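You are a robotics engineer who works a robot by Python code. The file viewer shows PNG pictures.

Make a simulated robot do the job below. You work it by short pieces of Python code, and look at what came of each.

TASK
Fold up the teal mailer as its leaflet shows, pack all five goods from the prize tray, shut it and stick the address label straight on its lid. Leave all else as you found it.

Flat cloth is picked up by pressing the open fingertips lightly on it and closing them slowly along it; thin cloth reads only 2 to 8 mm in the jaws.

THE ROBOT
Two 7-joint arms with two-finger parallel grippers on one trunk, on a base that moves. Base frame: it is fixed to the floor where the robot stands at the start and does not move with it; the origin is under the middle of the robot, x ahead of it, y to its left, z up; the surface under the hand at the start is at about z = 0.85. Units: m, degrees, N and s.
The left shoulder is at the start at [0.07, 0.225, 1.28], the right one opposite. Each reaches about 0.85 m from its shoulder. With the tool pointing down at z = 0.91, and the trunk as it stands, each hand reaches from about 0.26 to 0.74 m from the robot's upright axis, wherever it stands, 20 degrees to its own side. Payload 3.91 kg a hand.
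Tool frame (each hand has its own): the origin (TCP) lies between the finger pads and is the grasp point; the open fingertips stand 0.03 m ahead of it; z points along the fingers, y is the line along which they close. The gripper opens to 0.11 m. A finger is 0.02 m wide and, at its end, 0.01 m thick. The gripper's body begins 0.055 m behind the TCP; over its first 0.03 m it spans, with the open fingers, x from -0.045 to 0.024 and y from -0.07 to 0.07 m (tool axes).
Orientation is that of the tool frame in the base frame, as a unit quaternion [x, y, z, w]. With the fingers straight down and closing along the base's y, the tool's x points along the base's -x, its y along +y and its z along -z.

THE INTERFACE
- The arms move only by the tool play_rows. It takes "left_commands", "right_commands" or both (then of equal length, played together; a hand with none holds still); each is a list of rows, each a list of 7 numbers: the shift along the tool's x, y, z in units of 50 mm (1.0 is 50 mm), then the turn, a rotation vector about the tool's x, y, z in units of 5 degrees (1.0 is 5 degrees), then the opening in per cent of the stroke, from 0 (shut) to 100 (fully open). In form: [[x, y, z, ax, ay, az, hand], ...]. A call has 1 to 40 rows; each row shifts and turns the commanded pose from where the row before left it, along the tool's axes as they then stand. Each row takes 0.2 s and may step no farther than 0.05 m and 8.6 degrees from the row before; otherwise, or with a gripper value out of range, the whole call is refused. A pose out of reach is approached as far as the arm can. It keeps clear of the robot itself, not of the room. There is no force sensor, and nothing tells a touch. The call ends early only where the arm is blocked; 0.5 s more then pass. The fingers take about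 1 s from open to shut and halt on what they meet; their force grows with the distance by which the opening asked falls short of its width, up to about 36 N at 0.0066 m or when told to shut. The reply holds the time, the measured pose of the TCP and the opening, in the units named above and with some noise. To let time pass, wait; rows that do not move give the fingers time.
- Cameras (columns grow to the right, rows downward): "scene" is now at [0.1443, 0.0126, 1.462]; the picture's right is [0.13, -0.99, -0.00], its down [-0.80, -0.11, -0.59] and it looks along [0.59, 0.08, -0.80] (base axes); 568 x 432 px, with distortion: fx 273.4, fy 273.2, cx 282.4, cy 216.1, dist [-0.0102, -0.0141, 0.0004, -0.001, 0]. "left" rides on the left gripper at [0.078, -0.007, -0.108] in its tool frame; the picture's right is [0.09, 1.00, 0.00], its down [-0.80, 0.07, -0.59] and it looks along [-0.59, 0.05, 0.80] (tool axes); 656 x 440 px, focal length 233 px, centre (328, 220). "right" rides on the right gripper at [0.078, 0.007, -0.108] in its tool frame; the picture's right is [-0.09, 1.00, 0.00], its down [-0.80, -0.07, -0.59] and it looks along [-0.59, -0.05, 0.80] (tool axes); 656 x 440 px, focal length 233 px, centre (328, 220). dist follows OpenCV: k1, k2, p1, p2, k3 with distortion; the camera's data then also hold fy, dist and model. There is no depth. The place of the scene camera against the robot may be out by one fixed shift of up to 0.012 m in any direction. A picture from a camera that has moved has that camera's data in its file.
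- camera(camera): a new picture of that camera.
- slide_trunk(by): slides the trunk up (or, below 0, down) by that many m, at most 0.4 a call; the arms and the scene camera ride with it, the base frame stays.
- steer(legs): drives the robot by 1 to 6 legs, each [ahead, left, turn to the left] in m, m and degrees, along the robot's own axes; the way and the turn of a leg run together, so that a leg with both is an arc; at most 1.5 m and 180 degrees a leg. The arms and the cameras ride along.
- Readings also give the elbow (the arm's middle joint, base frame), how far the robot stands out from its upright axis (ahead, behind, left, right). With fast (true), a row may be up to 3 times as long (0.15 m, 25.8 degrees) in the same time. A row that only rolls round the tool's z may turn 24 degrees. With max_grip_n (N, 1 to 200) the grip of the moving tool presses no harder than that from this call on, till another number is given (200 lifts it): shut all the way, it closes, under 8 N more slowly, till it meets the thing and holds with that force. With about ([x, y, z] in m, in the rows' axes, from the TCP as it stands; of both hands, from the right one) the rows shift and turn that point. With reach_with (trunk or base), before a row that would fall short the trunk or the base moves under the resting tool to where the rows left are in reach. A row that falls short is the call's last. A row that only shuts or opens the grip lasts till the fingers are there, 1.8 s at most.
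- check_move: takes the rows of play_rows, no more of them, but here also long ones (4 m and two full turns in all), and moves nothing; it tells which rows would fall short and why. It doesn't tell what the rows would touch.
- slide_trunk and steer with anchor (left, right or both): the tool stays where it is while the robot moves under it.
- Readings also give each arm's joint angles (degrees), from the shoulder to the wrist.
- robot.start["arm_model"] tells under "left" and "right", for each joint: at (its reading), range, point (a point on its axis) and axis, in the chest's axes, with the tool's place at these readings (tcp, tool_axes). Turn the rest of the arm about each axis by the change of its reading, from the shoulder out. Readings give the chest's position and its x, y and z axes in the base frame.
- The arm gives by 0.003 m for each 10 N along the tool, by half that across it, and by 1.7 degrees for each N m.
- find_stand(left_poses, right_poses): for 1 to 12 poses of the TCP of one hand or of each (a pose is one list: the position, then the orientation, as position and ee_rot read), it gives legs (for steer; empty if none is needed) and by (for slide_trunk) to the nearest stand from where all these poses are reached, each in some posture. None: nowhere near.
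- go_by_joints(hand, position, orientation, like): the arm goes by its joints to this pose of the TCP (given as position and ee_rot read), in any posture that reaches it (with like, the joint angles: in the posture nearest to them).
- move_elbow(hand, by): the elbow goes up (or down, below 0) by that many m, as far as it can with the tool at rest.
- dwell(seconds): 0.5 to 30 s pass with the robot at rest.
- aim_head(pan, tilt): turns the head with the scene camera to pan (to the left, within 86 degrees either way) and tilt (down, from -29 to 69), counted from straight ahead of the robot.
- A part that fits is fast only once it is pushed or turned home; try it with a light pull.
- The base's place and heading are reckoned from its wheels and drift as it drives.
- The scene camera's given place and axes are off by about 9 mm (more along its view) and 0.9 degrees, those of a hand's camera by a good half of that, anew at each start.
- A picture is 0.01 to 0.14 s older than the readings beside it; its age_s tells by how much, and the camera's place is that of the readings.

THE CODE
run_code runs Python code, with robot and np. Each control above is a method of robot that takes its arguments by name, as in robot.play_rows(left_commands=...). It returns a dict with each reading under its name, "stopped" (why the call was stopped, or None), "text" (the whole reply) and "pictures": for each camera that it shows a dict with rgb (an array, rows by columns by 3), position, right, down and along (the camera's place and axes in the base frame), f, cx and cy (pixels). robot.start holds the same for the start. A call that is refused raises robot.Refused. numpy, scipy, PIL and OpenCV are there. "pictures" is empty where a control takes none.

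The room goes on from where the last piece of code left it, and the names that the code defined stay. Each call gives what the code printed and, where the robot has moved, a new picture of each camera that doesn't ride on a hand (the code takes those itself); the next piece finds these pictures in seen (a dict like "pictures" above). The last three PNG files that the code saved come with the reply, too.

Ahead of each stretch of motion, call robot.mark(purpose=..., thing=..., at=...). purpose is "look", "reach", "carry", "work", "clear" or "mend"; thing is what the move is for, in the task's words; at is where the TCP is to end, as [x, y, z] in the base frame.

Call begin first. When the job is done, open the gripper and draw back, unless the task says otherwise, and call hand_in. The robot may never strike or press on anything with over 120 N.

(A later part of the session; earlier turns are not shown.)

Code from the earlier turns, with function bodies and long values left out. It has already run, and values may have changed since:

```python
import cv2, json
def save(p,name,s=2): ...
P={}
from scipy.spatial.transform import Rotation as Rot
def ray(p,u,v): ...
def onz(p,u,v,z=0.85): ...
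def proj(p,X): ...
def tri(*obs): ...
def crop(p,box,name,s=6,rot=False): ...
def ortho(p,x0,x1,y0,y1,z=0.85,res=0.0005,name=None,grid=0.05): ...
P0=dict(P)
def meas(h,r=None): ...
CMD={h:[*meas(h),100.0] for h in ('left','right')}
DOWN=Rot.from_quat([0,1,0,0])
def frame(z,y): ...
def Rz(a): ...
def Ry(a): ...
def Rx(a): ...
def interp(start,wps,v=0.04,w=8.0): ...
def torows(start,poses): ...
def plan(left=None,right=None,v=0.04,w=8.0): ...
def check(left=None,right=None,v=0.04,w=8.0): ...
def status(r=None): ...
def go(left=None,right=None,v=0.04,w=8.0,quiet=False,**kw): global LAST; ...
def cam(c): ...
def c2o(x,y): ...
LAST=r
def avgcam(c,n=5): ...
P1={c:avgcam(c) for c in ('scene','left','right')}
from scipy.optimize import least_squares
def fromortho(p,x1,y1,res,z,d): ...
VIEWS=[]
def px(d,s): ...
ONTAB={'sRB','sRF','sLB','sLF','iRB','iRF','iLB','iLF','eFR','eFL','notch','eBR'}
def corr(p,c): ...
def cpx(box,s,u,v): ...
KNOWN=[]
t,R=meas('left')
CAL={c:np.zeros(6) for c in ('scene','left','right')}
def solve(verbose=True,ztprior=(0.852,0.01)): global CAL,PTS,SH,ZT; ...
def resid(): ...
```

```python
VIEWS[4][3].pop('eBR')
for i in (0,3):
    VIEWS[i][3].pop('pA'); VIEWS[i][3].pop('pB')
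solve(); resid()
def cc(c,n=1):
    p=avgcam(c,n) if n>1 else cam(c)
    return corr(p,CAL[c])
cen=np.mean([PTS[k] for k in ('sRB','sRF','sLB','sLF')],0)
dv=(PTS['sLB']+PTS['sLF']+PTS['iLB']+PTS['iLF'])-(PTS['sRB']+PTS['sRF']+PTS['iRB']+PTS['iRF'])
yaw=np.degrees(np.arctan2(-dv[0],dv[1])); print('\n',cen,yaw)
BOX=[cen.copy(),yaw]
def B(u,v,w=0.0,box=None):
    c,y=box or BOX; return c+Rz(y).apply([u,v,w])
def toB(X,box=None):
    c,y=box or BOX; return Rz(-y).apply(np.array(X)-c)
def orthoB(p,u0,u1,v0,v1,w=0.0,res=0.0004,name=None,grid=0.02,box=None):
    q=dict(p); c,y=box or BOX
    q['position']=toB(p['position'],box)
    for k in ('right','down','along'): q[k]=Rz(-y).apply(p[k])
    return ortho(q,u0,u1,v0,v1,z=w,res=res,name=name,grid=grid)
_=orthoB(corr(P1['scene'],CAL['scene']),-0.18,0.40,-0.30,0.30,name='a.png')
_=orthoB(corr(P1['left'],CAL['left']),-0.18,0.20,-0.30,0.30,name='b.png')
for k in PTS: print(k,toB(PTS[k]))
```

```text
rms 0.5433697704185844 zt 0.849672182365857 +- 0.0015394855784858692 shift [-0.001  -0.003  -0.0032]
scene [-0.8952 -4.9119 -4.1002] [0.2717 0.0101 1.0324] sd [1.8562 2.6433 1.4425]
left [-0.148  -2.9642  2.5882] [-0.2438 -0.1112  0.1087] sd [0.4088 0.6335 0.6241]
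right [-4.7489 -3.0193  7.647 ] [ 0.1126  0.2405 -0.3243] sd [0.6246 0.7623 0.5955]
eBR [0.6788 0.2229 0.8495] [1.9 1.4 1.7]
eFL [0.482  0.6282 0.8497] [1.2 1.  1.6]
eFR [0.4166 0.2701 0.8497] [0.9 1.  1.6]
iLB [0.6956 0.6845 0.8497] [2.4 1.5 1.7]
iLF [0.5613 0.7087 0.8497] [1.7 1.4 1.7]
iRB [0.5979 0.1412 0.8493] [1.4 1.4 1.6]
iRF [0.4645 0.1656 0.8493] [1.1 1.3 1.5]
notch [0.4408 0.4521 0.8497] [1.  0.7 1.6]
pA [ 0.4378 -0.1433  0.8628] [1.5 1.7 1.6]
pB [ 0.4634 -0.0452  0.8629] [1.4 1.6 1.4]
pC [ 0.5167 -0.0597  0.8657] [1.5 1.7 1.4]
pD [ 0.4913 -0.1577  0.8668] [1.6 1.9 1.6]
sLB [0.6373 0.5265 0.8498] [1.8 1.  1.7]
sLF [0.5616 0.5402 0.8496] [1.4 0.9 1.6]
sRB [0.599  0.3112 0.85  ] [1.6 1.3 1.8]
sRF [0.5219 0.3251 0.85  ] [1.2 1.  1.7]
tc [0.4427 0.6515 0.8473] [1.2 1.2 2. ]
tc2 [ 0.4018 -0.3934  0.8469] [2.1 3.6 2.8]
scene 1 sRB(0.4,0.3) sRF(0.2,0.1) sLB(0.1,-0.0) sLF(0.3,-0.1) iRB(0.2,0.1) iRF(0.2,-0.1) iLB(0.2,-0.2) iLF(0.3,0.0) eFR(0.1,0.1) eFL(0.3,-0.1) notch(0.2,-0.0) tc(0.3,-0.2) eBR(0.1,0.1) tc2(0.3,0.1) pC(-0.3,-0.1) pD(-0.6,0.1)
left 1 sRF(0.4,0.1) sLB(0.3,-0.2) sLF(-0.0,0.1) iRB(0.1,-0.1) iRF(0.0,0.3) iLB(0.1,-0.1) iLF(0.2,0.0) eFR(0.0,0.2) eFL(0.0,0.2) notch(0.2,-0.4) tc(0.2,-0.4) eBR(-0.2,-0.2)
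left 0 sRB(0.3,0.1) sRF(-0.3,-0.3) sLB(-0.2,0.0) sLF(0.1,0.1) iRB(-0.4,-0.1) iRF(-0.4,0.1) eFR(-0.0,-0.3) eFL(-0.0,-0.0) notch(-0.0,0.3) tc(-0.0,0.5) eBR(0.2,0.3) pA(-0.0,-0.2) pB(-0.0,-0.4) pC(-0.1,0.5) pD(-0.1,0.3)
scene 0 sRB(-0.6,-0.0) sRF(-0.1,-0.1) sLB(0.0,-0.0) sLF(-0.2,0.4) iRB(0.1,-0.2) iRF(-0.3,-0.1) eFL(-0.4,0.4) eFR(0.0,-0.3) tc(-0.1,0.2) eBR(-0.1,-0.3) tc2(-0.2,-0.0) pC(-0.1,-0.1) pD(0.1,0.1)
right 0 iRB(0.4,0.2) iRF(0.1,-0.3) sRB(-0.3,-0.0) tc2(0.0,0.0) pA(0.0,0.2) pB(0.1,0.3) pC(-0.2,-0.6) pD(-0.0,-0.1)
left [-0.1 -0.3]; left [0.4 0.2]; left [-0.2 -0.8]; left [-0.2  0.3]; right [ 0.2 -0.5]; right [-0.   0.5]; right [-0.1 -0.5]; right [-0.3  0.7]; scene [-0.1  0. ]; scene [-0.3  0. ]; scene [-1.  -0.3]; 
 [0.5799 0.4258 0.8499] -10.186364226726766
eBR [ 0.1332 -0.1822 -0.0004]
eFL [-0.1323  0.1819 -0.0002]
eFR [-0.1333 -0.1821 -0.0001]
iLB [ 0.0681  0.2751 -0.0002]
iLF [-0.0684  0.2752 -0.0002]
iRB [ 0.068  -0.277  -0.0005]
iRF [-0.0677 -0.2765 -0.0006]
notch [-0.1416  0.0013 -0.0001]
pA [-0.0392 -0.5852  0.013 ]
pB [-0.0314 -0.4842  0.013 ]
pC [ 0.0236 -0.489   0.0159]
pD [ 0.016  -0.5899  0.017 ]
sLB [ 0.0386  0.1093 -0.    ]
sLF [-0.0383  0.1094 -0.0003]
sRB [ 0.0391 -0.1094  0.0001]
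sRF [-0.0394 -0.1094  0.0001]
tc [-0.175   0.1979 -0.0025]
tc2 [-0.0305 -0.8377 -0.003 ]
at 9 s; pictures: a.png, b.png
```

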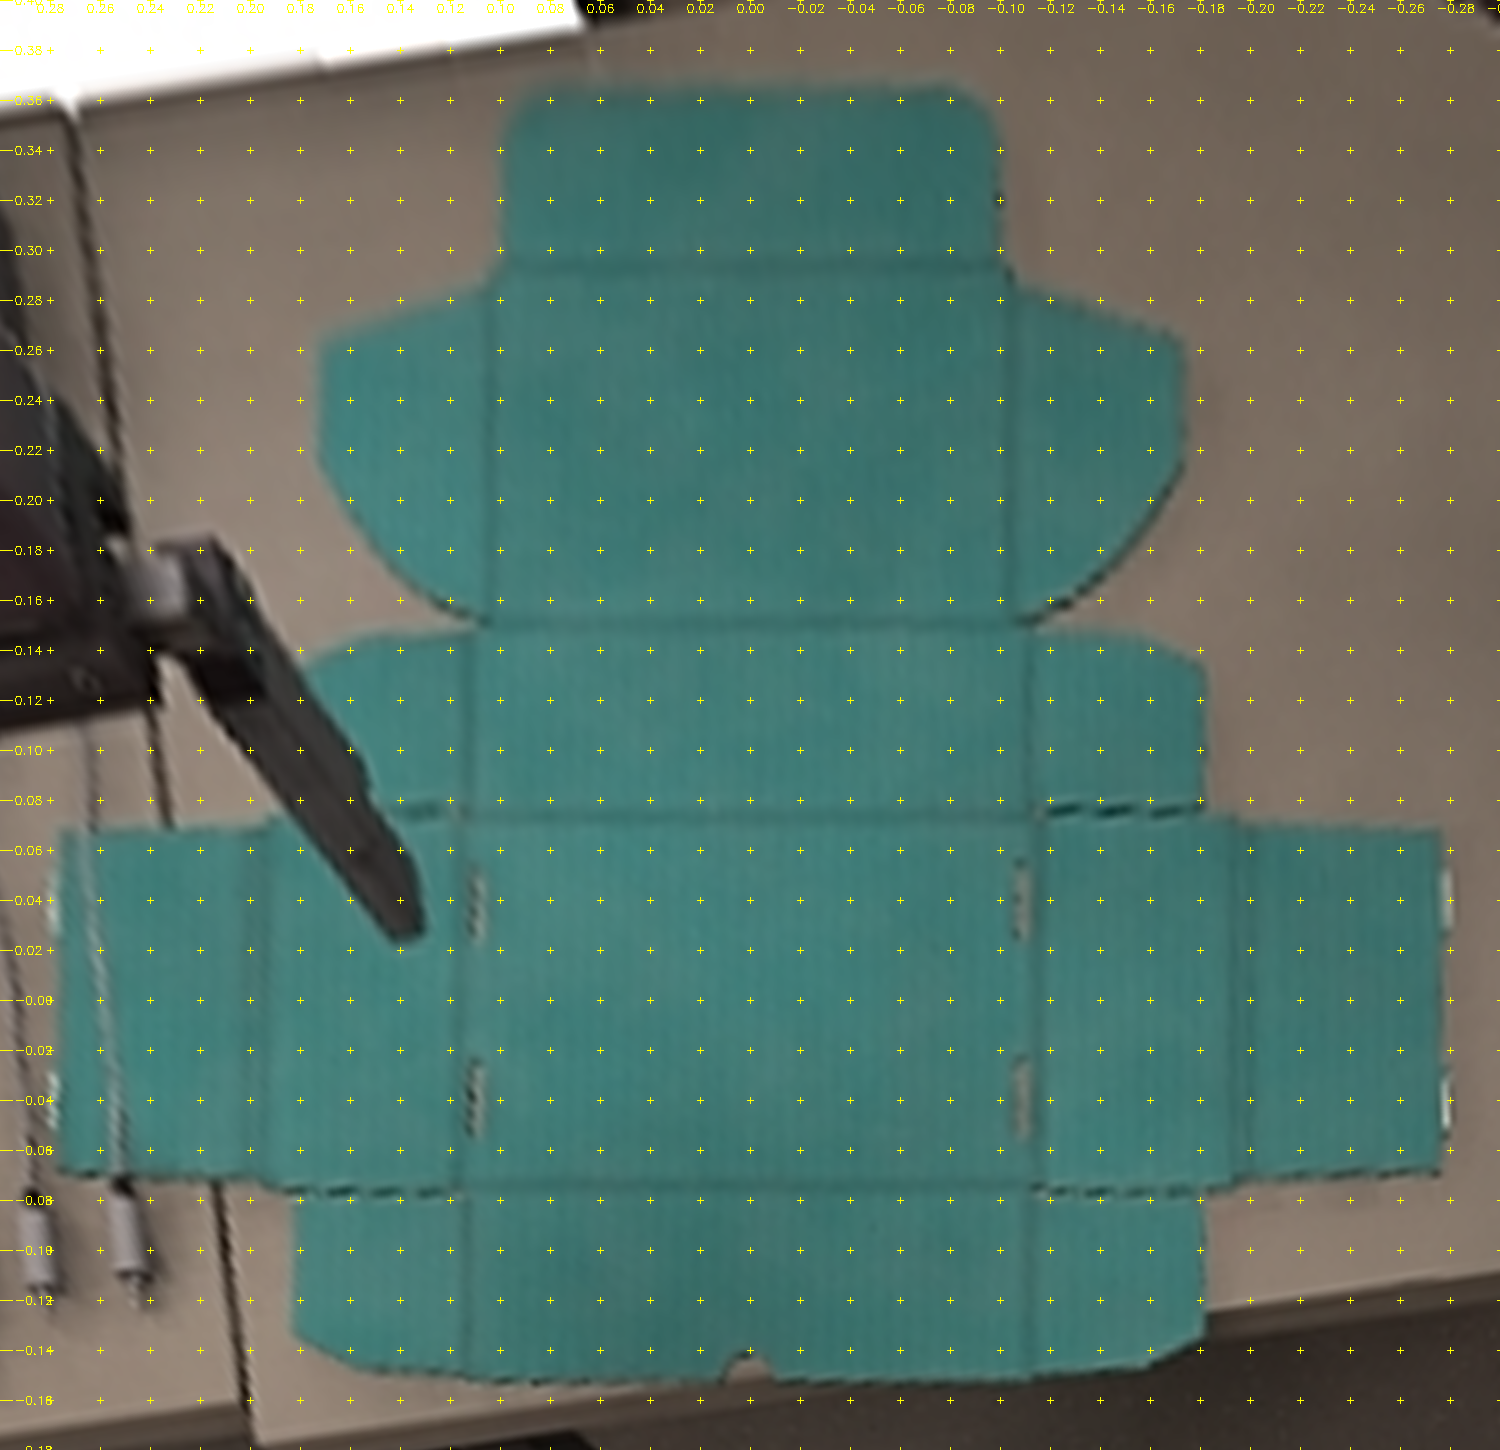

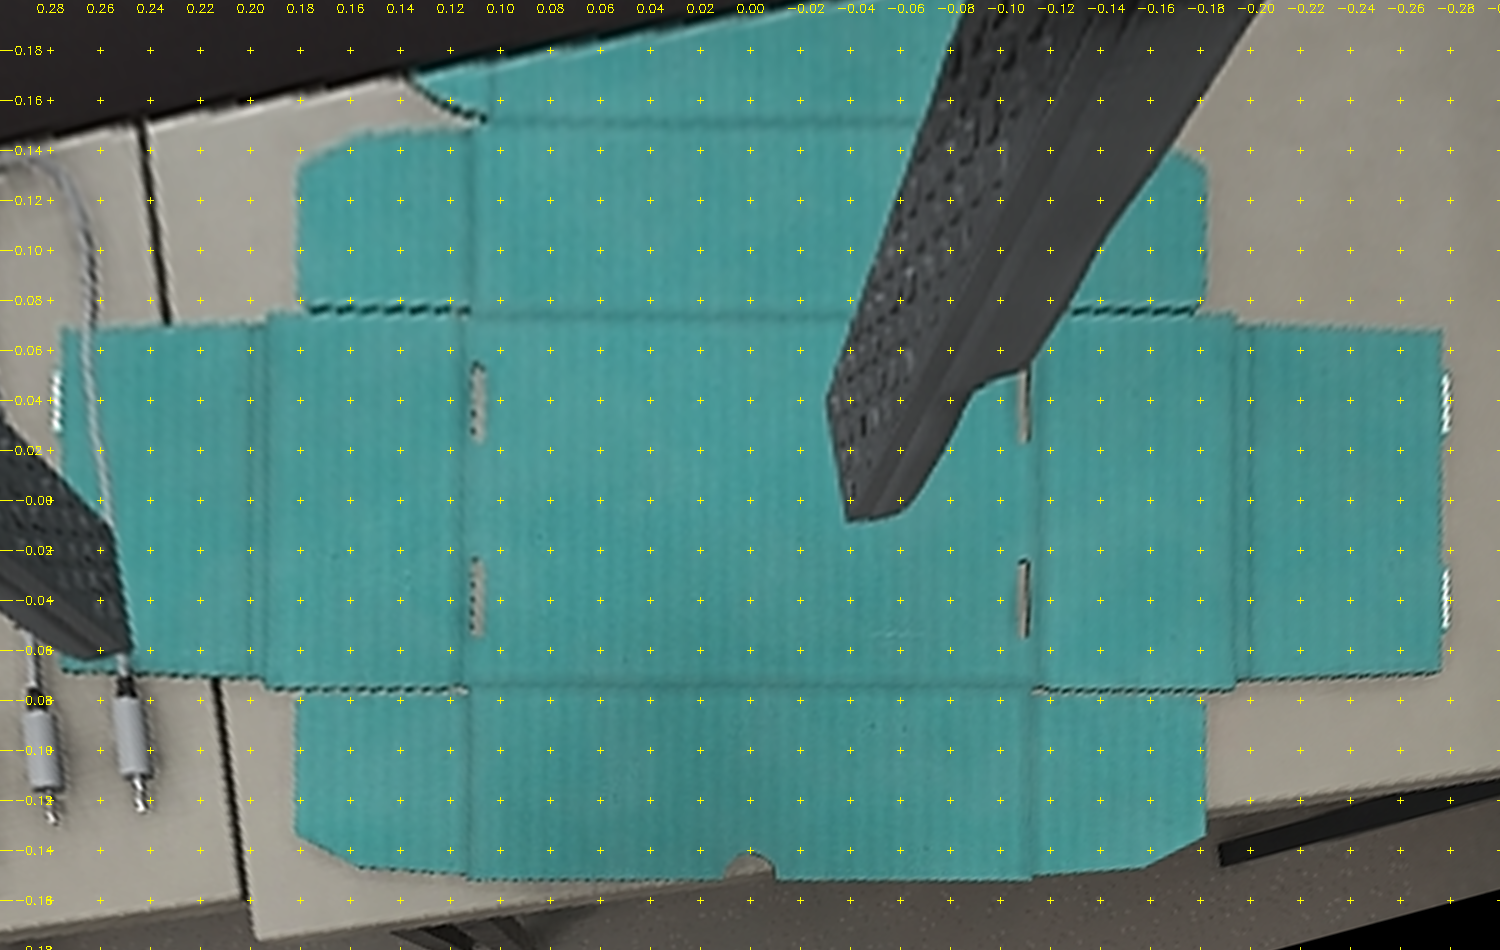

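```python
AM=robot.start['arm_model']
def chest(r=None,d=(0,0,0)):
    r=r or LAST
    M=np.array(r['chest axes']).T; U,_,Vt=np.linalg.svd(M)
    return np.array(r['chest position'])+d,U@Vt
def _rod(a,t):
    K=np.array([[0,-a[2],a[1]],[a[2],0,-a[0]],[-a[1],a[0],0]]); return np.eye(3)+np.sin(t)*K+(1-np.cos(t))*K@K
_A={h:(np.array(m['axis'])/np.linalg.norm(m['axis'],axis=1)[:,None],np.array(m['point']),np.array(m['at']),np.array(m['tcp']),np.array(m['tool_axes']).T,np.array(m['range'])) for h,m in AM.items()}
def fk(h,q,ch):
    ax,pt,at,tcp,TA,rg=_A[h]; R=ch[1].copy(); t=ch[0].copy(); P_=[];A_=[]
    for i in range(7):
        P_.append(R@pt[i]+t); A_.append(R@ax[i])
        Ri=_rod(ax[i],np.radians(q[i]-at[i])); t=t+R@(pt[i]-Ri@pt[i]); R=R@Ri
    return R@tcp+t,R@TA,np.array(P_),np.array(A_)
def ik(h,p,Rt,q0,ch,it=60,marg=3):
    rg=_A[h][5]; lo=rg[:,0]+marg; hi=rg[:,1]-marg; q=np.clip(np.array(q0,float),lo,hi); Rm=Rt.as_matrix()
    for k in range(it):
        t,R,P_,A_=fk(h,q,ch); e=np.r_[p-t,0.2*cv2.Rodrigues(Rm@R.T)[0].ravel()]
        if np.linalg.norm(e)<2e-4: break
        J=np.vstack([np.cross(A_,t-P_).T,0.2*A_.T]); free=np.ones(7,bool)
        for _ in range(3):
            Jf=J*free; dq=Jf.T@np.linalg.solve(Jf@Jf.T+1e-4*np.eye(6),e)
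            bad=((q<=lo+1e-6)&(dq<0))|((q>=hi-1e-6)&(dq>0))
            if not bad.any(): break
            free&=~bad
        dq=np.degrees(dq); dq*=min(1,15/max(1e-9,np.abs(dq).max())); q=np.clip(q+dq,lo,hi)
    t,R,P_,A_=fk(h,q,ch)
    return q,np.linalg.norm(p-t),np.degrees(np.linalg.norm(cv2.Rodrigues(Rm@R.T)[0])),P_
def simpath(h,wps,q0=None,start=None,d=(0,0,0),show=True):
    ch=chest(d=d); q=np.array(q0 if q0 is not None else LAST[h+'_joint angles']); st=start or CMD[h]; worst=0
    for wp in wps:
        ps=interp(st,[wp]); w=(0,0)
        for p,R,g in ps:
            q,ep,er,P_=ik(h,p,R,q,ch); w=max(w,(ep,er))
        st=ps[-1]; worst=max(worst,w[0])
        if show: print(h,np.round(st[0],3),'q',np.round(q),'err %.1fmm %.1fdeg'%(w[0]*1000,w[1]),'elbow',np.round(P_[3],2),'wrist',np.round(P_[5],2))
    return q,st,worst
for h in ('left','right'):
    t,R,P_,A_=fk(h,LAST[h+'_joint angles'],chest()); print(h,t,meas(h)[0],np.degrees((Rot.from_matrix(R)*meas(h)[1].inv()).as_rotvec()))
ZB=0.8497
W1=[np.array([0.520,0.335,ZB]),-2.2]
def BR(R,box=None): return Rz((box or BOX)[1])*R
def rotabout(pose,point,axis,ang):
    Q=Rot.from_rotvec(np.radians(ang)*np.array(axis,float)/np.linalg.norm(axis))
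    return (np.array(point)+Q.apply(np.array(pose[0])-point),Q*pose[1])
def W(pose,box=None): return (B(*pose[0],box=box),BR(pose[1],box))
def frontpinch(th,yawh=30,v=0.06,depth=0.035):
    z=np.array([np.cos(np.radians(yawh)),-np.sin(np.radians(yawh)),0]); R=frame(z,[0,0,1])
    tip=np.array([-0.152+depth,v,-0.001]); return rotabout((tip-0.03*z,R),np.array([-0.074,0,0.]),[0,1,0],th)
def dustpinch(th,beta=15,camfar=True,lid=0,s=0.215,vt=-0.125):
    z=np.array([np.sin(np.radians(beta)),np.cos(np.radians(beta)),0]); R=frame(z,[0,0,-1 if camfar else 1])
    pose=(np.array([s,vt,-0.001])-0.03*z,R)
    pose=rotabout(pose,np.array([0.151,0,0.]),[0,-1,0],lid)
    return rotabout(pose,np.array([0.074,0,0.]),[0,-1,0],th)
roll=lambda pose,a: rotabout(pose,np.array([0,0.1155,0.]),[-1,0,0],a)
print(frontpinch(0)[1].as_matrix(), dustpinch(0)[1].as_matrix(), roll(dustpinch(0),15)[0])
for d in [(0,0,0),(0.06,0,-0.08),(0.10,0,-0.12)]:
    print('--- d',d)
    simpath('left',[W(frontpinch(a),W1) for a in (0,45,90,125,90)]+[W(roll(frontpinch(90),15),W1)],d=d)
    for cf in (True,False):
        print('camfar',cf)
        simpath('right',[(B(0.02,-0.03,0.03),BR(DOWN)),(B(0.02,-0.03,0.03,W1),BR(DOWN,W1)),W(roll(dustpinch(0,camfar=cf),15),W1)]+[W(dustpinch(a,camfar=cf),W1) for a in (45,90)]+[W(dustpinch(115,camfar=cf,lid=-25),W1)],d=d)
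```

```text
left [0.4571 0.5262 1.1041] [0.4625 0.526  1.101 ] [ 0.0392 -0.2767 -0.1212]
right [0.6644 0.1172 1.0933] [0.6697 0.1171 1.091 ] [ 0.0829 -0.1645  0.0197]
[[ 0.5    0.     0.866]
 [ 0.866  0.    -0.5  ]
 [ 0.     1.     0.   ]] [[ 0.9659  0.      0.2588]
 [-0.2588  0.      0.9659]
 [ 0.     -1.      0.    ]] [ 0.2072 -0.1451  0.0688]
--- d (0, 0, 0)
left [0.38  0.415 0.849] q [  70.    8. -144.  104.  -81. -112.  126.] err 33.7mm 21.6deg elbow [0.34 0.56 1.16] wrist [0.21 0.44 0.91]
left [0.399 0.415 0.898] q [  88.    5. -144.  126.  -81.  -88.  142.] err 43.9mm 20.9deg elbow [0.37 0.54 1.26] wrist [0.21 0.44 1.01]
left [0.448 0.413 0.919] q [ 102.   43. -133.  105.  -29.   16.   60.] err 0.1mm 0.0deg elbow [0.3  0.72 1.32] wrist [0.45 0.51 1.08]
left [0.488 0.411 0.907] q [  93.   18. -136.   63.  -41.   65.   65.] err 0.1mm 0.0deg elbow [0.36 0.61 1.28] wrist [0.59 0.5  1.04]
left [0.448 0.413 0.919] q [ 101.   44. -131.  105.  -30.   16.   59.] err 0.0mm 0.0deg elbow [0.29 0.72 1.31] wrist [0.45 0.51 1.08]
left [0.449 0.432 0.927] q [  97.   53. -131.  102.  -20.   28.   52.] err 0.0mm 0.0deg elbow [0.26 0.76 1.29] wrist [0.45 0.57 1.06]
camfar True
right [0.594 0.393 0.88 ] q [  87.  -20. -135.   35.  -53.   31.  169.] err 15.4mm 5.6deg elbow [0.35 0.19 1.25] wrist [0.57 0.37 1.07]
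right [0.539 0.304 0.88 ] q [  93.   -4. -128.   62.  -56.   20.  163.] err 2.7mm 1.0deg elbow [0.37 0.11 1.28] wrist [0.54 0.3  1.07]
right [0.722 0.182 0.918] q [ 63.  17. -95.  20.  -2.  63. -31.] err 14.0mm 1.9deg elbow [0.33 0.01 1.15] wrist [0.65 0.01 0.98]
right [0.683 0.175 0.943] q [ 54.  18. -74.  20.   2.  80. -75.] err 20.8mm 2.7deg elbow [0.31 0.   1.11] wrist [ 0.62 -0.    0.93]
right [0.589 0.178 0.983] q [ 48.   9. -61.  10.  63. 107. -62.] err 13.0mm 1.9deg elbow [0.3  0.05 1.09] wrist [ 0.58 -0.01  0.93]
right [0.557 0.18  0.976] q [ 42.  12. -57.  19.  80. 110. -47.] err 0.1mm 0.0deg elbow [0.28 0.03 1.07] wrist [ 0.55 -0.    0.93]
camfar False
right [0.594 0.393 0.88 ] q [  87.  -20. -135.   35.  -53.   31.  169.] err 15.4mm 5.6deg elbow [0.35 0.19 1.25] wrist [0.57 0.37 1.07]
right [0.539 0.304 0.88 ] q [  93.   -4. -128.   62.  -56.   20.  163.] err 2.7mm 1.0deg elbow [0.37 0.11 1.28] wrist [0.54 0.3  1.07]
right [0.722 0.182 0.918] q [ 62.   9. -95.   5.  -0.  70. 151.] err 12.4mm 1.1deg elbow [0.33 0.05 1.14] wrist [0.65 0.01 0.97]
right [0.683 0.175 0.943] q [ 57.  10. -75.   5.  -2.  88. 101.] err 32.9mm 2.7deg elbow [0.32 0.04 1.12] wrist [ 0.62 -0.    0.92]
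right [0.589 0.178 0.983] q [ 48.   9. -61.  10.  63. 107. 118.] err 12.1mm 0.9deg elbow [0.3  0.05 1.09] wrist [ 0.58 -0.01  0.93]
right [0.557 0.18  0.976] q [ 42.  12. -57.  19.  80. 110. 133.] err 0.1mm 0.0deg elbow [0.28 0.03 1.07] wrist [ 0.55 -0.    0.93]
--- d (0.06, 0, -0.08)
left [0.38  0.415 0.849] q [  83.   14. -144.  130.  -68. -112.  106.] err 52.9mm 4.1deg elbow [0.42 0.59 1.15] wrist [0.23 0.45 0.92]
left [0.399 0.415 0.898] q [  98.    5. -144.  141.  -81.  -88.  146.] err 28.5mm 15.1deg elbow [0.43 0.54 1.23] wrist [0.25 0.46 0.99]
left [0.448 0.413 0.919] q [ 123.   49. -142.  124.  -30.   16.   69.] err 56.7mm 34.1deg elbow [0.31 0.75 1.3 ] wrist [0.45 0.51 1.08]
left [0.488 0.411 0.907] q [ 109.   30. -138.   91.  -35.   59.   77.] err 0.0mm 0.0deg elbow [0.38 0.67 1.27] wrist [0.59 0.5  1.04]
left [0.448 0.413 0.919] q [ 123.   49. -142.  124.  -30.   16.   69.] err 0.0mm 0.0deg elbow [0.31 0.75 1.3 ] wrist [0.45 0.51 1.08]
left [0.449 0.432 0.927] q [ 120.   63. -144.  122.  -24.   26.   58.] err 0.0mm 0.0deg elbow [0.26 0.79 1.26] wrist [0.45 0.57 1.06]
camfar True
right [0.594 0.393 0.88 ] q [  90.  -15. -105.   43.  -79.   11.  160.] err 0.1mm 0.0deg elbow [0.41 0.17 1.19] wrist [0.59 0.39 1.07]
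right [0.539 0.304 0.88 ] q [  90.   10. -101.   81.  -79.    2.  164.] err 0.1mm 0.0deg elbow [0.43 0.05 1.2 ] wrist [0.54 0.3  1.07]
right [0.722 0.182 0.918] q [  83.   31. -139.   53.   48.   39.   14.] err 0.2mm 0.0deg elbow [ 0.39 -0.06  1.16] wrist [0.67 0.01 0.97]
right [0.683 0.175 0.943] q [  58.   24. -109.   28.   80.   55.   -5.] err 0.1mm 0.0deg elbow [ 0.37 -0.03  1.04] wrist [ 0.64 -0.01  0.91]
right [0.589 0.178 0.983] q [  71.   41. -125.   65.   81.   51.  -62.] err 0.1mm 0.0deg elbow [ 0.35 -0.11  1.11] wrist [ 0.58 -0.01  0.93]
right [0.557 0.18  0.976] q [  74.   44. -133.   74.   80.   49.  -69.] err 0.0mm 0.0deg elbow [ 0.35 -0.12  1.13] wrist [ 0.55 -0.    0.93]
camfar False
right [0.594 0.393 0.88 ] q [  90.  -15. -105.   43.  -79.   11.  160.] err 0.1mm 0.0deg elbow [0.41 0.17 1.19] wrist [0.59 0.39 1.07]
right [0.539 0.304 0.88 ] q [  90.   10. -101.   81.  -79.    2.  164.] err 0.1mm 0.0deg elbow [0.43 0.05 1.2 ] wrist [0.54 0.3  1.07]
right [0.722 0.182 0.918] q [ 63.  40. -80.  60. -22.  46. 138.] err 0.0mm 0.0deg elbow [ 0.35 -0.1   1.09] wrist [0.67 0.01 0.97]
right [0.683 0.175 0.943] q [ 50.  39. -73.  59.   6.  65. 111.] err 0.0mm 0.0deg elbow [ 0.32 -0.1   1.05] wrist [ 0.64 -0.01  0.91]
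right [0.589 0.178 0.983] q [ 51.  52. -83.  79.  25.  67.  79.] err 0.0mm 0.0deg elbow [ 0.29 -0.15  1.08] wrist [ 0.58 -0.01  0.93]
right [0.557 0.18  0.976] q [ 50.  56. -85.  86.  26.  65.  77.] err 0.0mm 0.0deg elbow [ 0.27 -0.16  1.08] wrist [ 0.55 -0.    0.93]
--- d (0.1, 0, -0.12)
left [0.38  0.415 0.849] q [  88.   16. -144.  141.  -61. -112.   96.] err 93.2mm 14.3deg elbow [0.46 0.6  1.13] wrist [0.24 0.46 0.93]
left [0.399 0.415 0.898] q [  92.   10. -144.  141.  -81. -100.  141.] err 57.4mm 12.7deg elbow [0.47 0.57 1.16] wrist [0.27 0.47 0.94]
left [0.448 0.413 0.919] q [ 134.   54. -144.  134.  -33.   17.   74.] err 84.1mm 39.1deg elbow [0.31 0.76 1.28] wrist [0.45 0.51 1.08]
left [0.488 0.411 0.907] q [ 118.   36. -139.  104.  -35.   57.   82.] err 0.0mm 0.0deg elbow [0.4  0.69 1.26] wrist [0.59 0.5  1.04]
left [0.448 0.413 0.919] q [ 134.   54. -144.  134.  -33.   17.   74.] err 0.0mm 0.0deg elbow [0.31 0.76 1.28] wrist [0.45 0.51 1.08]
left [0.449 0.432 0.927] q [ 130.   73. -144.  132.  -34.   25.   59.] err 0.0mm 0.0deg elbow [0.25 0.81 1.21] wrist [0.45 0.57 1.06]
camfar True
right [0.594 0.393 0.88 ] q [  95.   -9. -102.   61.  -81.   12.  169.] err 8.9mm 4.4deg elbow [0.46 0.14 1.18] wrist [0.6  0.39 1.07]
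right [0.539 0.304 0.88 ] q [ 95.  13. -99.  92. -81.   6. 169.] err 5.7mm 2.8deg elbow [0.47 0.03 1.18] wrist [0.55 0.3  1.07]
right [0.722 0.182 0.918] q [  96.   40. -142.   75.   39.   35.    5.] err 0.1mm 0.0deg elbow [ 0.41 -0.11  1.17] wrist [0.67 0.01 0.97]
right [0.683 0.175 0.943] q [  77.   39. -132.   64.   73.   39.  -21.] err 0.0mm 0.0deg elbow [ 0.4  -0.1   1.09] wrist [ 0.64 -0.01  0.91]
right [0.589 0.178 0.983] q [  88.   46. -144.   84.   80.   44.  -70.] err 0.0mm 0.0deg elbow [ 0.39 -0.13  1.14] wrist [ 0.58 -0.01  0.93]
right [0.557 0.18  0.976] q [  88.   51. -144.   93.   74.   46.  -79.] err 0.0mm 0.0deg elbow [ 0.37 -0.15  1.14] wrist [ 0.55 -0.    0.93]
camfar False
right [0.594 0.393 0.88 ] q [  95.   -9. -102.   61.  -81.   12.  169.] err 8.9mm 4.4deg elbow [0.46 0.14 1.18] wrist [0.6  0.39 1.07]
right [0.539 0.304 0.88 ] q [ 95.  13. -99.  92. -81.   6. 169.] err 5.7mm 2.8deg elbow [0.47 0.03 1.18] wrist [0.55 0.3  1.07]
right [0.722 0.182 0.918] q [ 62.  50. -76.  78. -22.  39. 142.] err 0.0mm 0.0deg elbow [ 0.36 -0.14  1.07] wrist [0.67 0.01 0.97]
right [0.683 0.175 0.943] q [ 49.  50. -73.  77.   8.  57. 114.] err 0.0mm 0.0deg elbow [ 0.33 -0.14  1.03] wrist [ 0.64 -0.01  0.91]
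right [0.589 0.178 0.983] q [ 52.  62. -82.  94.  22.  62.  77.] err 0.0mm 0.0deg elbow [ 0.3  -0.18  1.06] wrist [ 0.58 -0.01  0.93]
right [0.557 0.18  0.976] q [ 50.  66. -84. 100.  23.  60.  74.] err 0.0mm 0.0deg elbow [ 0.28 -0.19  1.07] wrist [ 0.55 -0.    0.93]
at 9 s; pictures: none, as the robot has not moved
```

```python
W1=[np.array([0.478,0.335,ZB]),-2.2]
def fronthook(th,psi,yawh=25,v=0.075,a=0.022,g=0.04):
    # outer finger's pad touches the wall's free edge, a from the fingertip
    z0=np.array([np.cos(np.radians(yawh)),-np.sin(np.radians(yawh)),0]); R=Ry(psi)*frame(z0,[0,0,1])
    e=np.array([-0.074-0.078*np.cos(np.radians(th)),v,0.078*np.sin(np.radians(th))])+Ry(th).apply([0,0,-0.002])
    return (e+R.apply([0,g/2,a-0.03]),R)
for d in [(0,0,-0.06),(0,0,-0.10),(0.03,0,-0.08),(0.0,-0.03,-0.10)]:
    print('--- d',d)
    simpath('left',[W(fronthook(a,b),W1) for a,b in ((0,50),(45,70),(90,95),(125,125),(90,90))]+[W(roll(fronthook(90,90),15),W1)],d=d,start=[CMD['left'][0]+d,CMD['left'][1],100])
    for cf in (True,):
        simpath('right',[(B(0.0,-0.04,0.08),BR(DOWN)),(B(0.0,-0.04,0.03),BR(DOWN)),(B(0.0,-0.04,0.03,W1),BR(DOWN,W1)),W(roll(dustpinch(0,camfar=cf),15),W1)]+[W(dustpinch(a,camfar=cf),W1) for a in (45,90)]+[W(dustpinch(115,camfar=cf,lid=-25),W1)],d=d,start=[CMD['right'][0]+d,CMD['right'][1],100])
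```

```text
--- d (0, 0, -0.06)
left [0.34  0.419 0.866] q [-24.  61. -25. 138. -12. -36. -19.] err 0.2mm 0.0deg elbow [0.02 0.78 1.07] wrist [0.23 0.5  1.  ]
left [0.367 0.418 0.917] q [ 16.  50. -25. 134. -79. -29.  40.] err 0.0mm 0.0deg elbow [0.14 0.75 1.04] wrist [0.31 0.5  1.08]
left [0.426 0.415 0.933] q [ 66.  49. -68. 107. -81.   5.  54.] err 0.1mm 0.0deg elbow [0.26 0.74 1.14] wrist [0.44 0.5  1.1 ]
left [0.471 0.414 0.909] q [  90.   23. -112.   64.  -81.   51.   43.] err 0.1mm 0.0deg elbow [0.35 0.63 1.22] wrist [0.57 0.49 1.05]
left [0.425 0.415 0.935] q [ 90.  54. -99. 114. -61.  10.  59.] err 0.1mm 0.0deg elbow [0.26 0.76 1.22] wrist [0.43 0.5  1.11]
left [0.426 0.439 0.942] q [ 85.  65. -97. 113. -50.  21.  49.] err 0.0mm 0.0deg elbow [0.21 0.79 1.21] wrist [0.43 0.56 1.09]
right [0.573 0.386 0.93 ] q [  92.  -20. -108.   29.  -81.   17.  151.] err 3.1mm 1.1deg elbow [0.35 0.2  1.22] wrist [0.57 0.38 1.12]
right [0.573 0.386 0.88 ] q [  93.  -20. -128.   38.  -64.   31.  165.] err 4.0mm 1.5deg elbow [0.35 0.2  1.22] wrist [0.57 0.38 1.07]
right [0.476 0.295 0.88 ] q [  97.    9. -115.   85.  -67.    9.  169.] err 0.1mm 0.0deg elbow [0.37 0.05 1.25] wrist [0.48 0.3  1.07]
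right [0.68  0.182 0.918] q [  75.   25. -134.   38.   52.   44.   19.] err 0.2mm 0.0deg elbow [ 0.34 -0.04  1.14] wrist [0.62 0.01 0.97]
right [0.641 0.175 0.943] q [ 53.  19. -87.  22.  63.  75. -19.] err 0.2mm 0.0deg elbow [ 0.3  -0.    1.04] wrist [ 0.6  -0.01  0.91]
right [0.547 0.178 0.983] q [  61.   36. -113.   53.   81.   59.  -57.] err 0.1mm 0.0deg elbow [ 0.29 -0.08  1.09] wrist [ 0.54 -0.01  0.93]
right [0.515 0.18  0.976] q [  66.   40. -124.   64.   81.   53.  -65.] err 0.1mm 0.0deg elbow [ 0.29 -0.1   1.11] wrist [ 0.51 -0.    0.93]
--- d (0, 0, -0.1)
left [0.34  0.419 0.866] q [-30. -16.  18. 141. -81. -54. -39.] err 9.4mm 0.8deg elbow [-0.06  0.45  0.92] wrist [0.23 0.5  1.  ]
left [0.367 0.418 0.917] q [ 29.  55. -31. 138. -81. -22.  51.] err 3.2mm 0.4deg elbow [0.17 0.77 1.03] wrist [0.31 0.5  1.08]
left [0.426 0.415 0.933] q [ 75.  50. -72. 110. -81.  11.  58.] err 0.1mm 0.0deg elbow [0.27 0.75 1.13] wrist [0.44 0.5  1.1 ]
left [0.471 0.414 0.909] q [  97.   24. -114.   68.  -81.   55.   45.] err 0.1mm 0.0deg elbow [0.35 0.63 1.2 ] wrist [0.57 0.49 1.05]
left [0.425 0.415 0.935] q [  98.   54. -100.  116.  -63.   15.   63.] err 0.1mm 0.0deg elbow [0.26 0.76 1.2 ] wrist [0.43 0.5  1.11]
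left [0.426 0.439 0.942] q [ 93.  66. -99. 116. -52.  24.  53.] err 0.0mm 0.0deg elbow [0.21 0.79 1.18] wrist [0.43 0.56 1.09]
right [0.573 0.386 0.93 ] q [  99.  -20. -114.   33.  -81.   27.  154.] err 2.4mm 0.9deg elbow [0.34 0.2  1.21] wrist [0.57 0.38 1.12]
right [0.573 0.386 0.88 ] q [  98.  -20. -128.   40.  -66.   36.  166.] err 2.4mm 0.9deg elbow [0.35 0.19 1.21] wrist [0.57 0.38 1.07]
right [0.476 0.295 0.88 ] q [ 100.   10. -110.   87.  -72.   11.  169.] err 0.2mm 0.0deg elbow [0.37 0.04 1.23] wrist [0.48 0.3  1.07]
right [0.68  0.182 0.918] q [  84.   29. -137.   49.   48.   41.   17.] err 0.2mm 0.0deg elbow [ 0.34 -0.06  1.14] wrist [0.62 0.01 0.97]
right [0.641 0.175 0.943] q [  59.   22. -104.   26.   77.   60.   -5.] err 0.1mm 0.0deg elbow [ 0.31 -0.02  1.03] wrist [ 0.6  -0.01  0.91]
right [0.547 0.178 0.983] q [  72.   39. -124.   62.   81.   51.  -58.] err 0.1mm 0.0deg elbow [ 0.3 -0.1  1.1] wrist [ 0.54 -0.01  0.93]
right [0.515 0.18  0.976] q [  77.   43. -132.   72.   80.   48.  -66.] err 0.0mm 0.0deg elbow [ 0.29 -0.12  1.11] wrist [ 0.51 -0.    0.93]
--- d (0.03, 0, -0.08)
left [0.34  0.419 0.866] q [-39. -20.  19. 141. -74. -49. -53.] err 17.6mm 1.4deg elbow [-0.07  0.43  0.97] wrist [0.24 0.51 0.99]
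left [0.367 0.418 0.917] q [ 16.  54. -24. 141. -81. -27.  47.] err 10.3mm 1.2deg elbow [0.17 0.76 1.03] wrist [0.31 0.5  1.08]
left [0.426 0.415 0.933] q [ 67.  53. -67. 116. -81.   7.  59.] err 0.1mm 0.0deg elbow [0.28 0.75 1.13] wrist [0.44 0.5  1.1 ]
left [0.471 0.414 0.909] q [  91.   30. -106.   77.  -81.   46.   50.] err 0.1mm 0.0deg elbow [0.37 0.66 1.2 ] wrist [0.57 0.49 1.05]
left [0.425 0.415 0.935] q [ 91.  57. -96. 122. -63.   9.  63.] err 0.1mm 0.0deg elbow [0.28 0.77 1.2 ] wrist [0.43 0.5  1.11]
left [0.426 0.439 0.942] q [ 86.  70. -96. 121. -52.  20.  52.] err 0.0mm 0.0deg elbow [0.22 0.8  1.19] wrist [0.43 0.56 1.09]
right [0.573 0.386 0.93 ] q [  97.  -14. -107.   45.  -81.   18.  160.] err 0.1mm 0.0deg elbow [0.38 0.17 1.23] wrist [0.57 0.39 1.12]
right [0.573 0.386 0.88 ] q [  91.  -15. -110.   43.  -77.   16.  160.] err 0.0mm 0.0deg elbow [0.38 0.18 1.2 ] wrist [0.57 0.39 1.07]
right [0.476 0.295 0.88 ] q [ 89.  14. -99.  91. -81.  -2. 169.] err 0.1mm 0.0deg elbow [0.4  0.02 1.19] wrist [0.48 0.29 1.07]
right [0.68  0.182 0.918] q [  85.   33. -140.   59.   47.   37.   11.] err 0.1mm 0.0deg elbow [ 0.36 -0.07  1.16] wrist [0.62 0.01 0.97]
right [0.641 0.175 0.943] q [  62.   28. -120.   36.   81.   47.   -8.] err 0.1mm 0.0deg elbow [ 0.34 -0.05  1.06] wrist [ 0.6  -0.01  0.91]
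right [0.547 0.178 0.983] q [  73.   42. -129.   69.   81.   50.  -64.] err 0.0mm 0.0deg elbow [ 0.32 -0.11  1.12] wrist [ 0.54 -0.01  0.93]
right [0.515 0.18  0.976] q [  76.   45. -136.   77.   80.   48.  -72.] err 0.0mm 0.0deg elbow [ 0.31 -0.12  1.13] wrist [ 0.51 -0.    0.93]
--- d (0.0, -0.03, -0.1)
left [0.34  0.419 0.866] q [-29.  -2.  21. 141. -81. -45. -29.] err 10.7mm 1.3deg elbow [-0.06  0.49  0.91] wrist [0.23 0.5  1.  ]
left [0.367 0.418 0.917] q [ 19.  58. -19. 138. -81. -18.  45.] err 3.9mm 0.6deg elbow [0.14 0.75 1.03] wrist [0.31 0.5  1.08]
left [0.426 0.415 0.933] q [ 75.  55. -73. 110. -81.  13.  54.] err 0.1mm 0.0deg elbow [0.25 0.73 1.14] wrist [0.44 0.5  1.1 ]
left [0.471 0.414 0.909] q [  99.   26. -119.   69.  -81.   57.   42.] err 0.1mm 0.0deg elbow [0.34 0.61 1.21] wrist [0.57 0.49 1.05]
left [0.425 0.415 0.935] q [ 101.   59. -104.  117.  -62.   17.   59.] err 0.1mm 0.0deg elbow [0.24 0.74 1.21] wrist [0.43 0.5  1.11]
left [0.426 0.439 0.942] q [  97.   70. -103.  115.  -53.   28.   49.] err 0.0mm 0.0deg elbow [0.19 0.77 1.19] wrist [0.43 0.56 1.09]
right [0.573 0.386 0.93 ] q [  97.  -20. -106.   33.  -81.   19.  155.] err 10.3mm 3.7deg elbow [0.34 0.17 1.21] wrist [0.56 0.37 1.12]
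right [0.573 0.386 0.88 ] q [ 88. -20. -97.  29. -81.   5. 150.] err 11.4mm 4.0deg elbow [0.34 0.17 1.17] wrist [0.56 0.37 1.07]
right [0.476 0.295 0.88 ] q [  92.    7. -100.   80.  -81.    4.  166.] err 0.1mm 0.0deg elbow [0.37 0.03 1.19] wrist [0.48 0.3  1.07]
right [0.68  0.182 0.918] q [  85.   26. -139.   51.   47.   37.   18.] err 0.1mm 0.0deg elbow [ 0.34 -0.07  1.14] wrist [0.62 0.01 0.97]
right [0.641 0.175 0.943] q [  62.   20. -115.   26.   79.   49.   -4.] err 0.1mm 0.0deg elbow [ 0.32 -0.04  1.04] wrist [ 0.6  -0.01  0.91]
right [0.547 0.178 0.983] q [  76.   36. -131.   64.   81.   45.  -61.] err 0.0mm 0.0deg elbow [ 0.31 -0.12  1.11] wrist [ 0.54 -0.01  0.93]
right [0.515 0.18  0.976] q [  80.   39. -137.   74.   80.   42.  -68.] err 0.0mm 0.0deg elbow [ 0.31 -0.13  1.12] wrist [ 0.51 -0.    0.93]
at 9 s; pictures: none, as the robot has not moved
```

```python
robot.mark(purpose='reach',thing='teal mailer',at=[0.67,0.117,1.02])
r=robot.slide_trunk(by=-0.07); LAST=r; print(r['text'])
for h in CMD: CMD[h]=[*meas(h),100.0]
W1=[np.array([0.520,0.335,ZB]),-2.2]
RH=Ry(-10)*DOWN
def hold(u,v,dz,R=RH,box=None):
    # lowest fingertip edge at height dz over the board
    low=max(-(R.apply([sx*0.01,0,0.03]))[2] for sx in (-1,1)); t=R.apply([0,0,0.03])
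    return (B(u-t[0],v-t[1],dz+low,box=box),BR(R,box))
wr=[(hold(0.0,-0.04,0.07)[0]+[0,-0.04,0],hold(0,-0.04,0.07)[1],100),(*hold(0.0,-0.04,0.012),100)]
check(right=wr+[(*hold(0.0,-0.04,0.0),100),(*hold(0.0,-0.04,0.0,box=W1),100)])
h0=W(fronthook(0,50),W1)
wl=[(h0[0]+[-0.02,0.05,0.10],h0[1],45),(h0[0]+[-0.02,0,0.0],h0[1],36)]
check(left=wl+[(*W(fronthook(a,b),W1),36) for a,b in ((0,50),(22,60),(45,70),(68,82),(90,95),(125,125),(90,90))])
```

```text
t: 10.2
left_position: [0.4616, 0.5269, 1.0332]
left_ee_rot: [-0.002, 1.0, 0.0, -0.001]
left_opening: 0.1102
left_joint angles: [121.4, 47.3, -113.6, 108.0, -83.8, 19.7, 147.5]
left_elbow: [0.2571, 0.7358, 1.3189]
right_position: [0.6689, 0.1178, 1.0203]
right_ee_rot: [0.0, 0.874, 0.0, 0.487]
right_opening: 0.1099
right_joint angles: [105.6, 45.2, -116.5, 101.8, -34.3, -38.7, 133.7]
right_elbow: [0.2892, -0.1222, 1.2626]
trunk travel left (down, up): [-0.705, 0.235]
robot x, y, heading: [-0.0001, 0.3074, -0.1]
stands out: [0.699, 0.265, 0.509, 0.503]
chest position: [0.0054, 0.302, 1.2107]
chest axes: [[1.0, 0.0028, -0.0042], [-0.0028, 1.0, 0.0], [0.0042, 0.0, 1.0]]
head pan, tilt: [0.0, 56.1]
every row is in reach
left hand would fall short: row 10, 11, 12, 13, 14 (row 10: joint 4 at its end (1 is at the shoulder); short by 0.009 m and 7.0 degrees; another posture of the arm reaches the last pose; with reach_with the robot looks for a place from which the rows are in reach)
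at 10 s; pictures: scene
```

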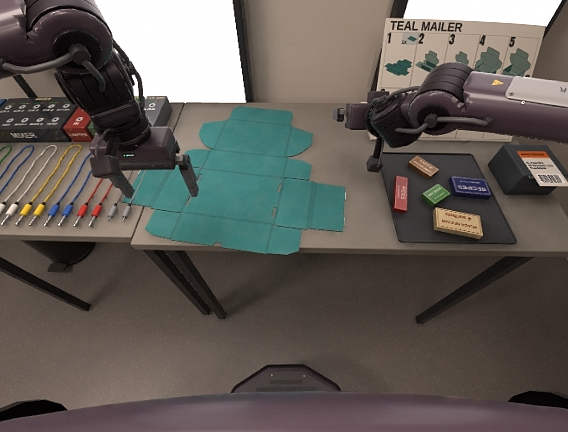

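```python
def lpath(yawh,psi0,g=0.04):
    h0=W(fronthook(0,psi0,yawh),W1)
    return h0,[(h0[0]+[-0.012,0.07,0.04],h0[1],40),(h0[0]+[-0.02,0.02,0.0],h0[1],36)]+[(*W(fronthook(a,b,yawh),W1),36) for a,b in ((0,psi0),(22,psi0+8),(45,psi0+18),(68,85),(90,97),(125,125),(90,90))]
for yawh,psi0 in ((25,55),(30,50),(35,50),(30,58)):
    print(yawh,psi0); h0,wl=lpath(yawh,psi0); check(left=wl)
```

```text
25 55
every row is in reach
30 50
every row is in reach
35 50
every row is in reach
30 58
every row is in reach
at 10 s; pictures: scene
```

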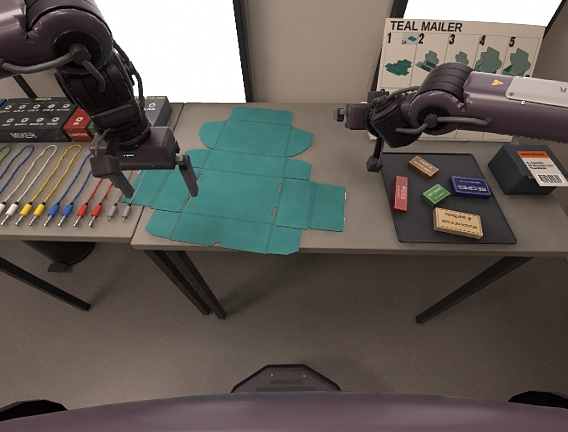

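```python
YH=28
h0,wl=lpath(YH,50)
robot.mark(purpose='reach',thing='teal mailer',at=list(map(float,wr[-1][0])))
go(left=[(h0[0]+[-0.012,0.07,0.055],h0[1],40)],right=wr)
pr=cc('right',3); pl=cc('left',3); ps=cc('scene',3)
PA={c:P[c] for c in P}; LA=LAST
save(pr,'a.png',2); save(pl,'b.png',2); crop(ps,(100,60,420,300),'c.png',4)
```

```text
left p [0.3692 0.4885 0.92  ] err mm [-0.7 -0.6 -1. ] rot err [0.1 0.  0.1] open 0.0438 q [97.6, 96.9, -131.8, 142.2, -17.9, -16.9, 7.6]
right p [0.5687 0.3875 0.8942] err mm [1.  0.2 1.1] rot err [-0.  -0.2 -0.1] open 0.1099 q [92.7, -12.9, -110.3, 50.1, -72.5, 5.2, 165.5]
at 14 s; pictures: scene, a.png, b.png, c.png
```

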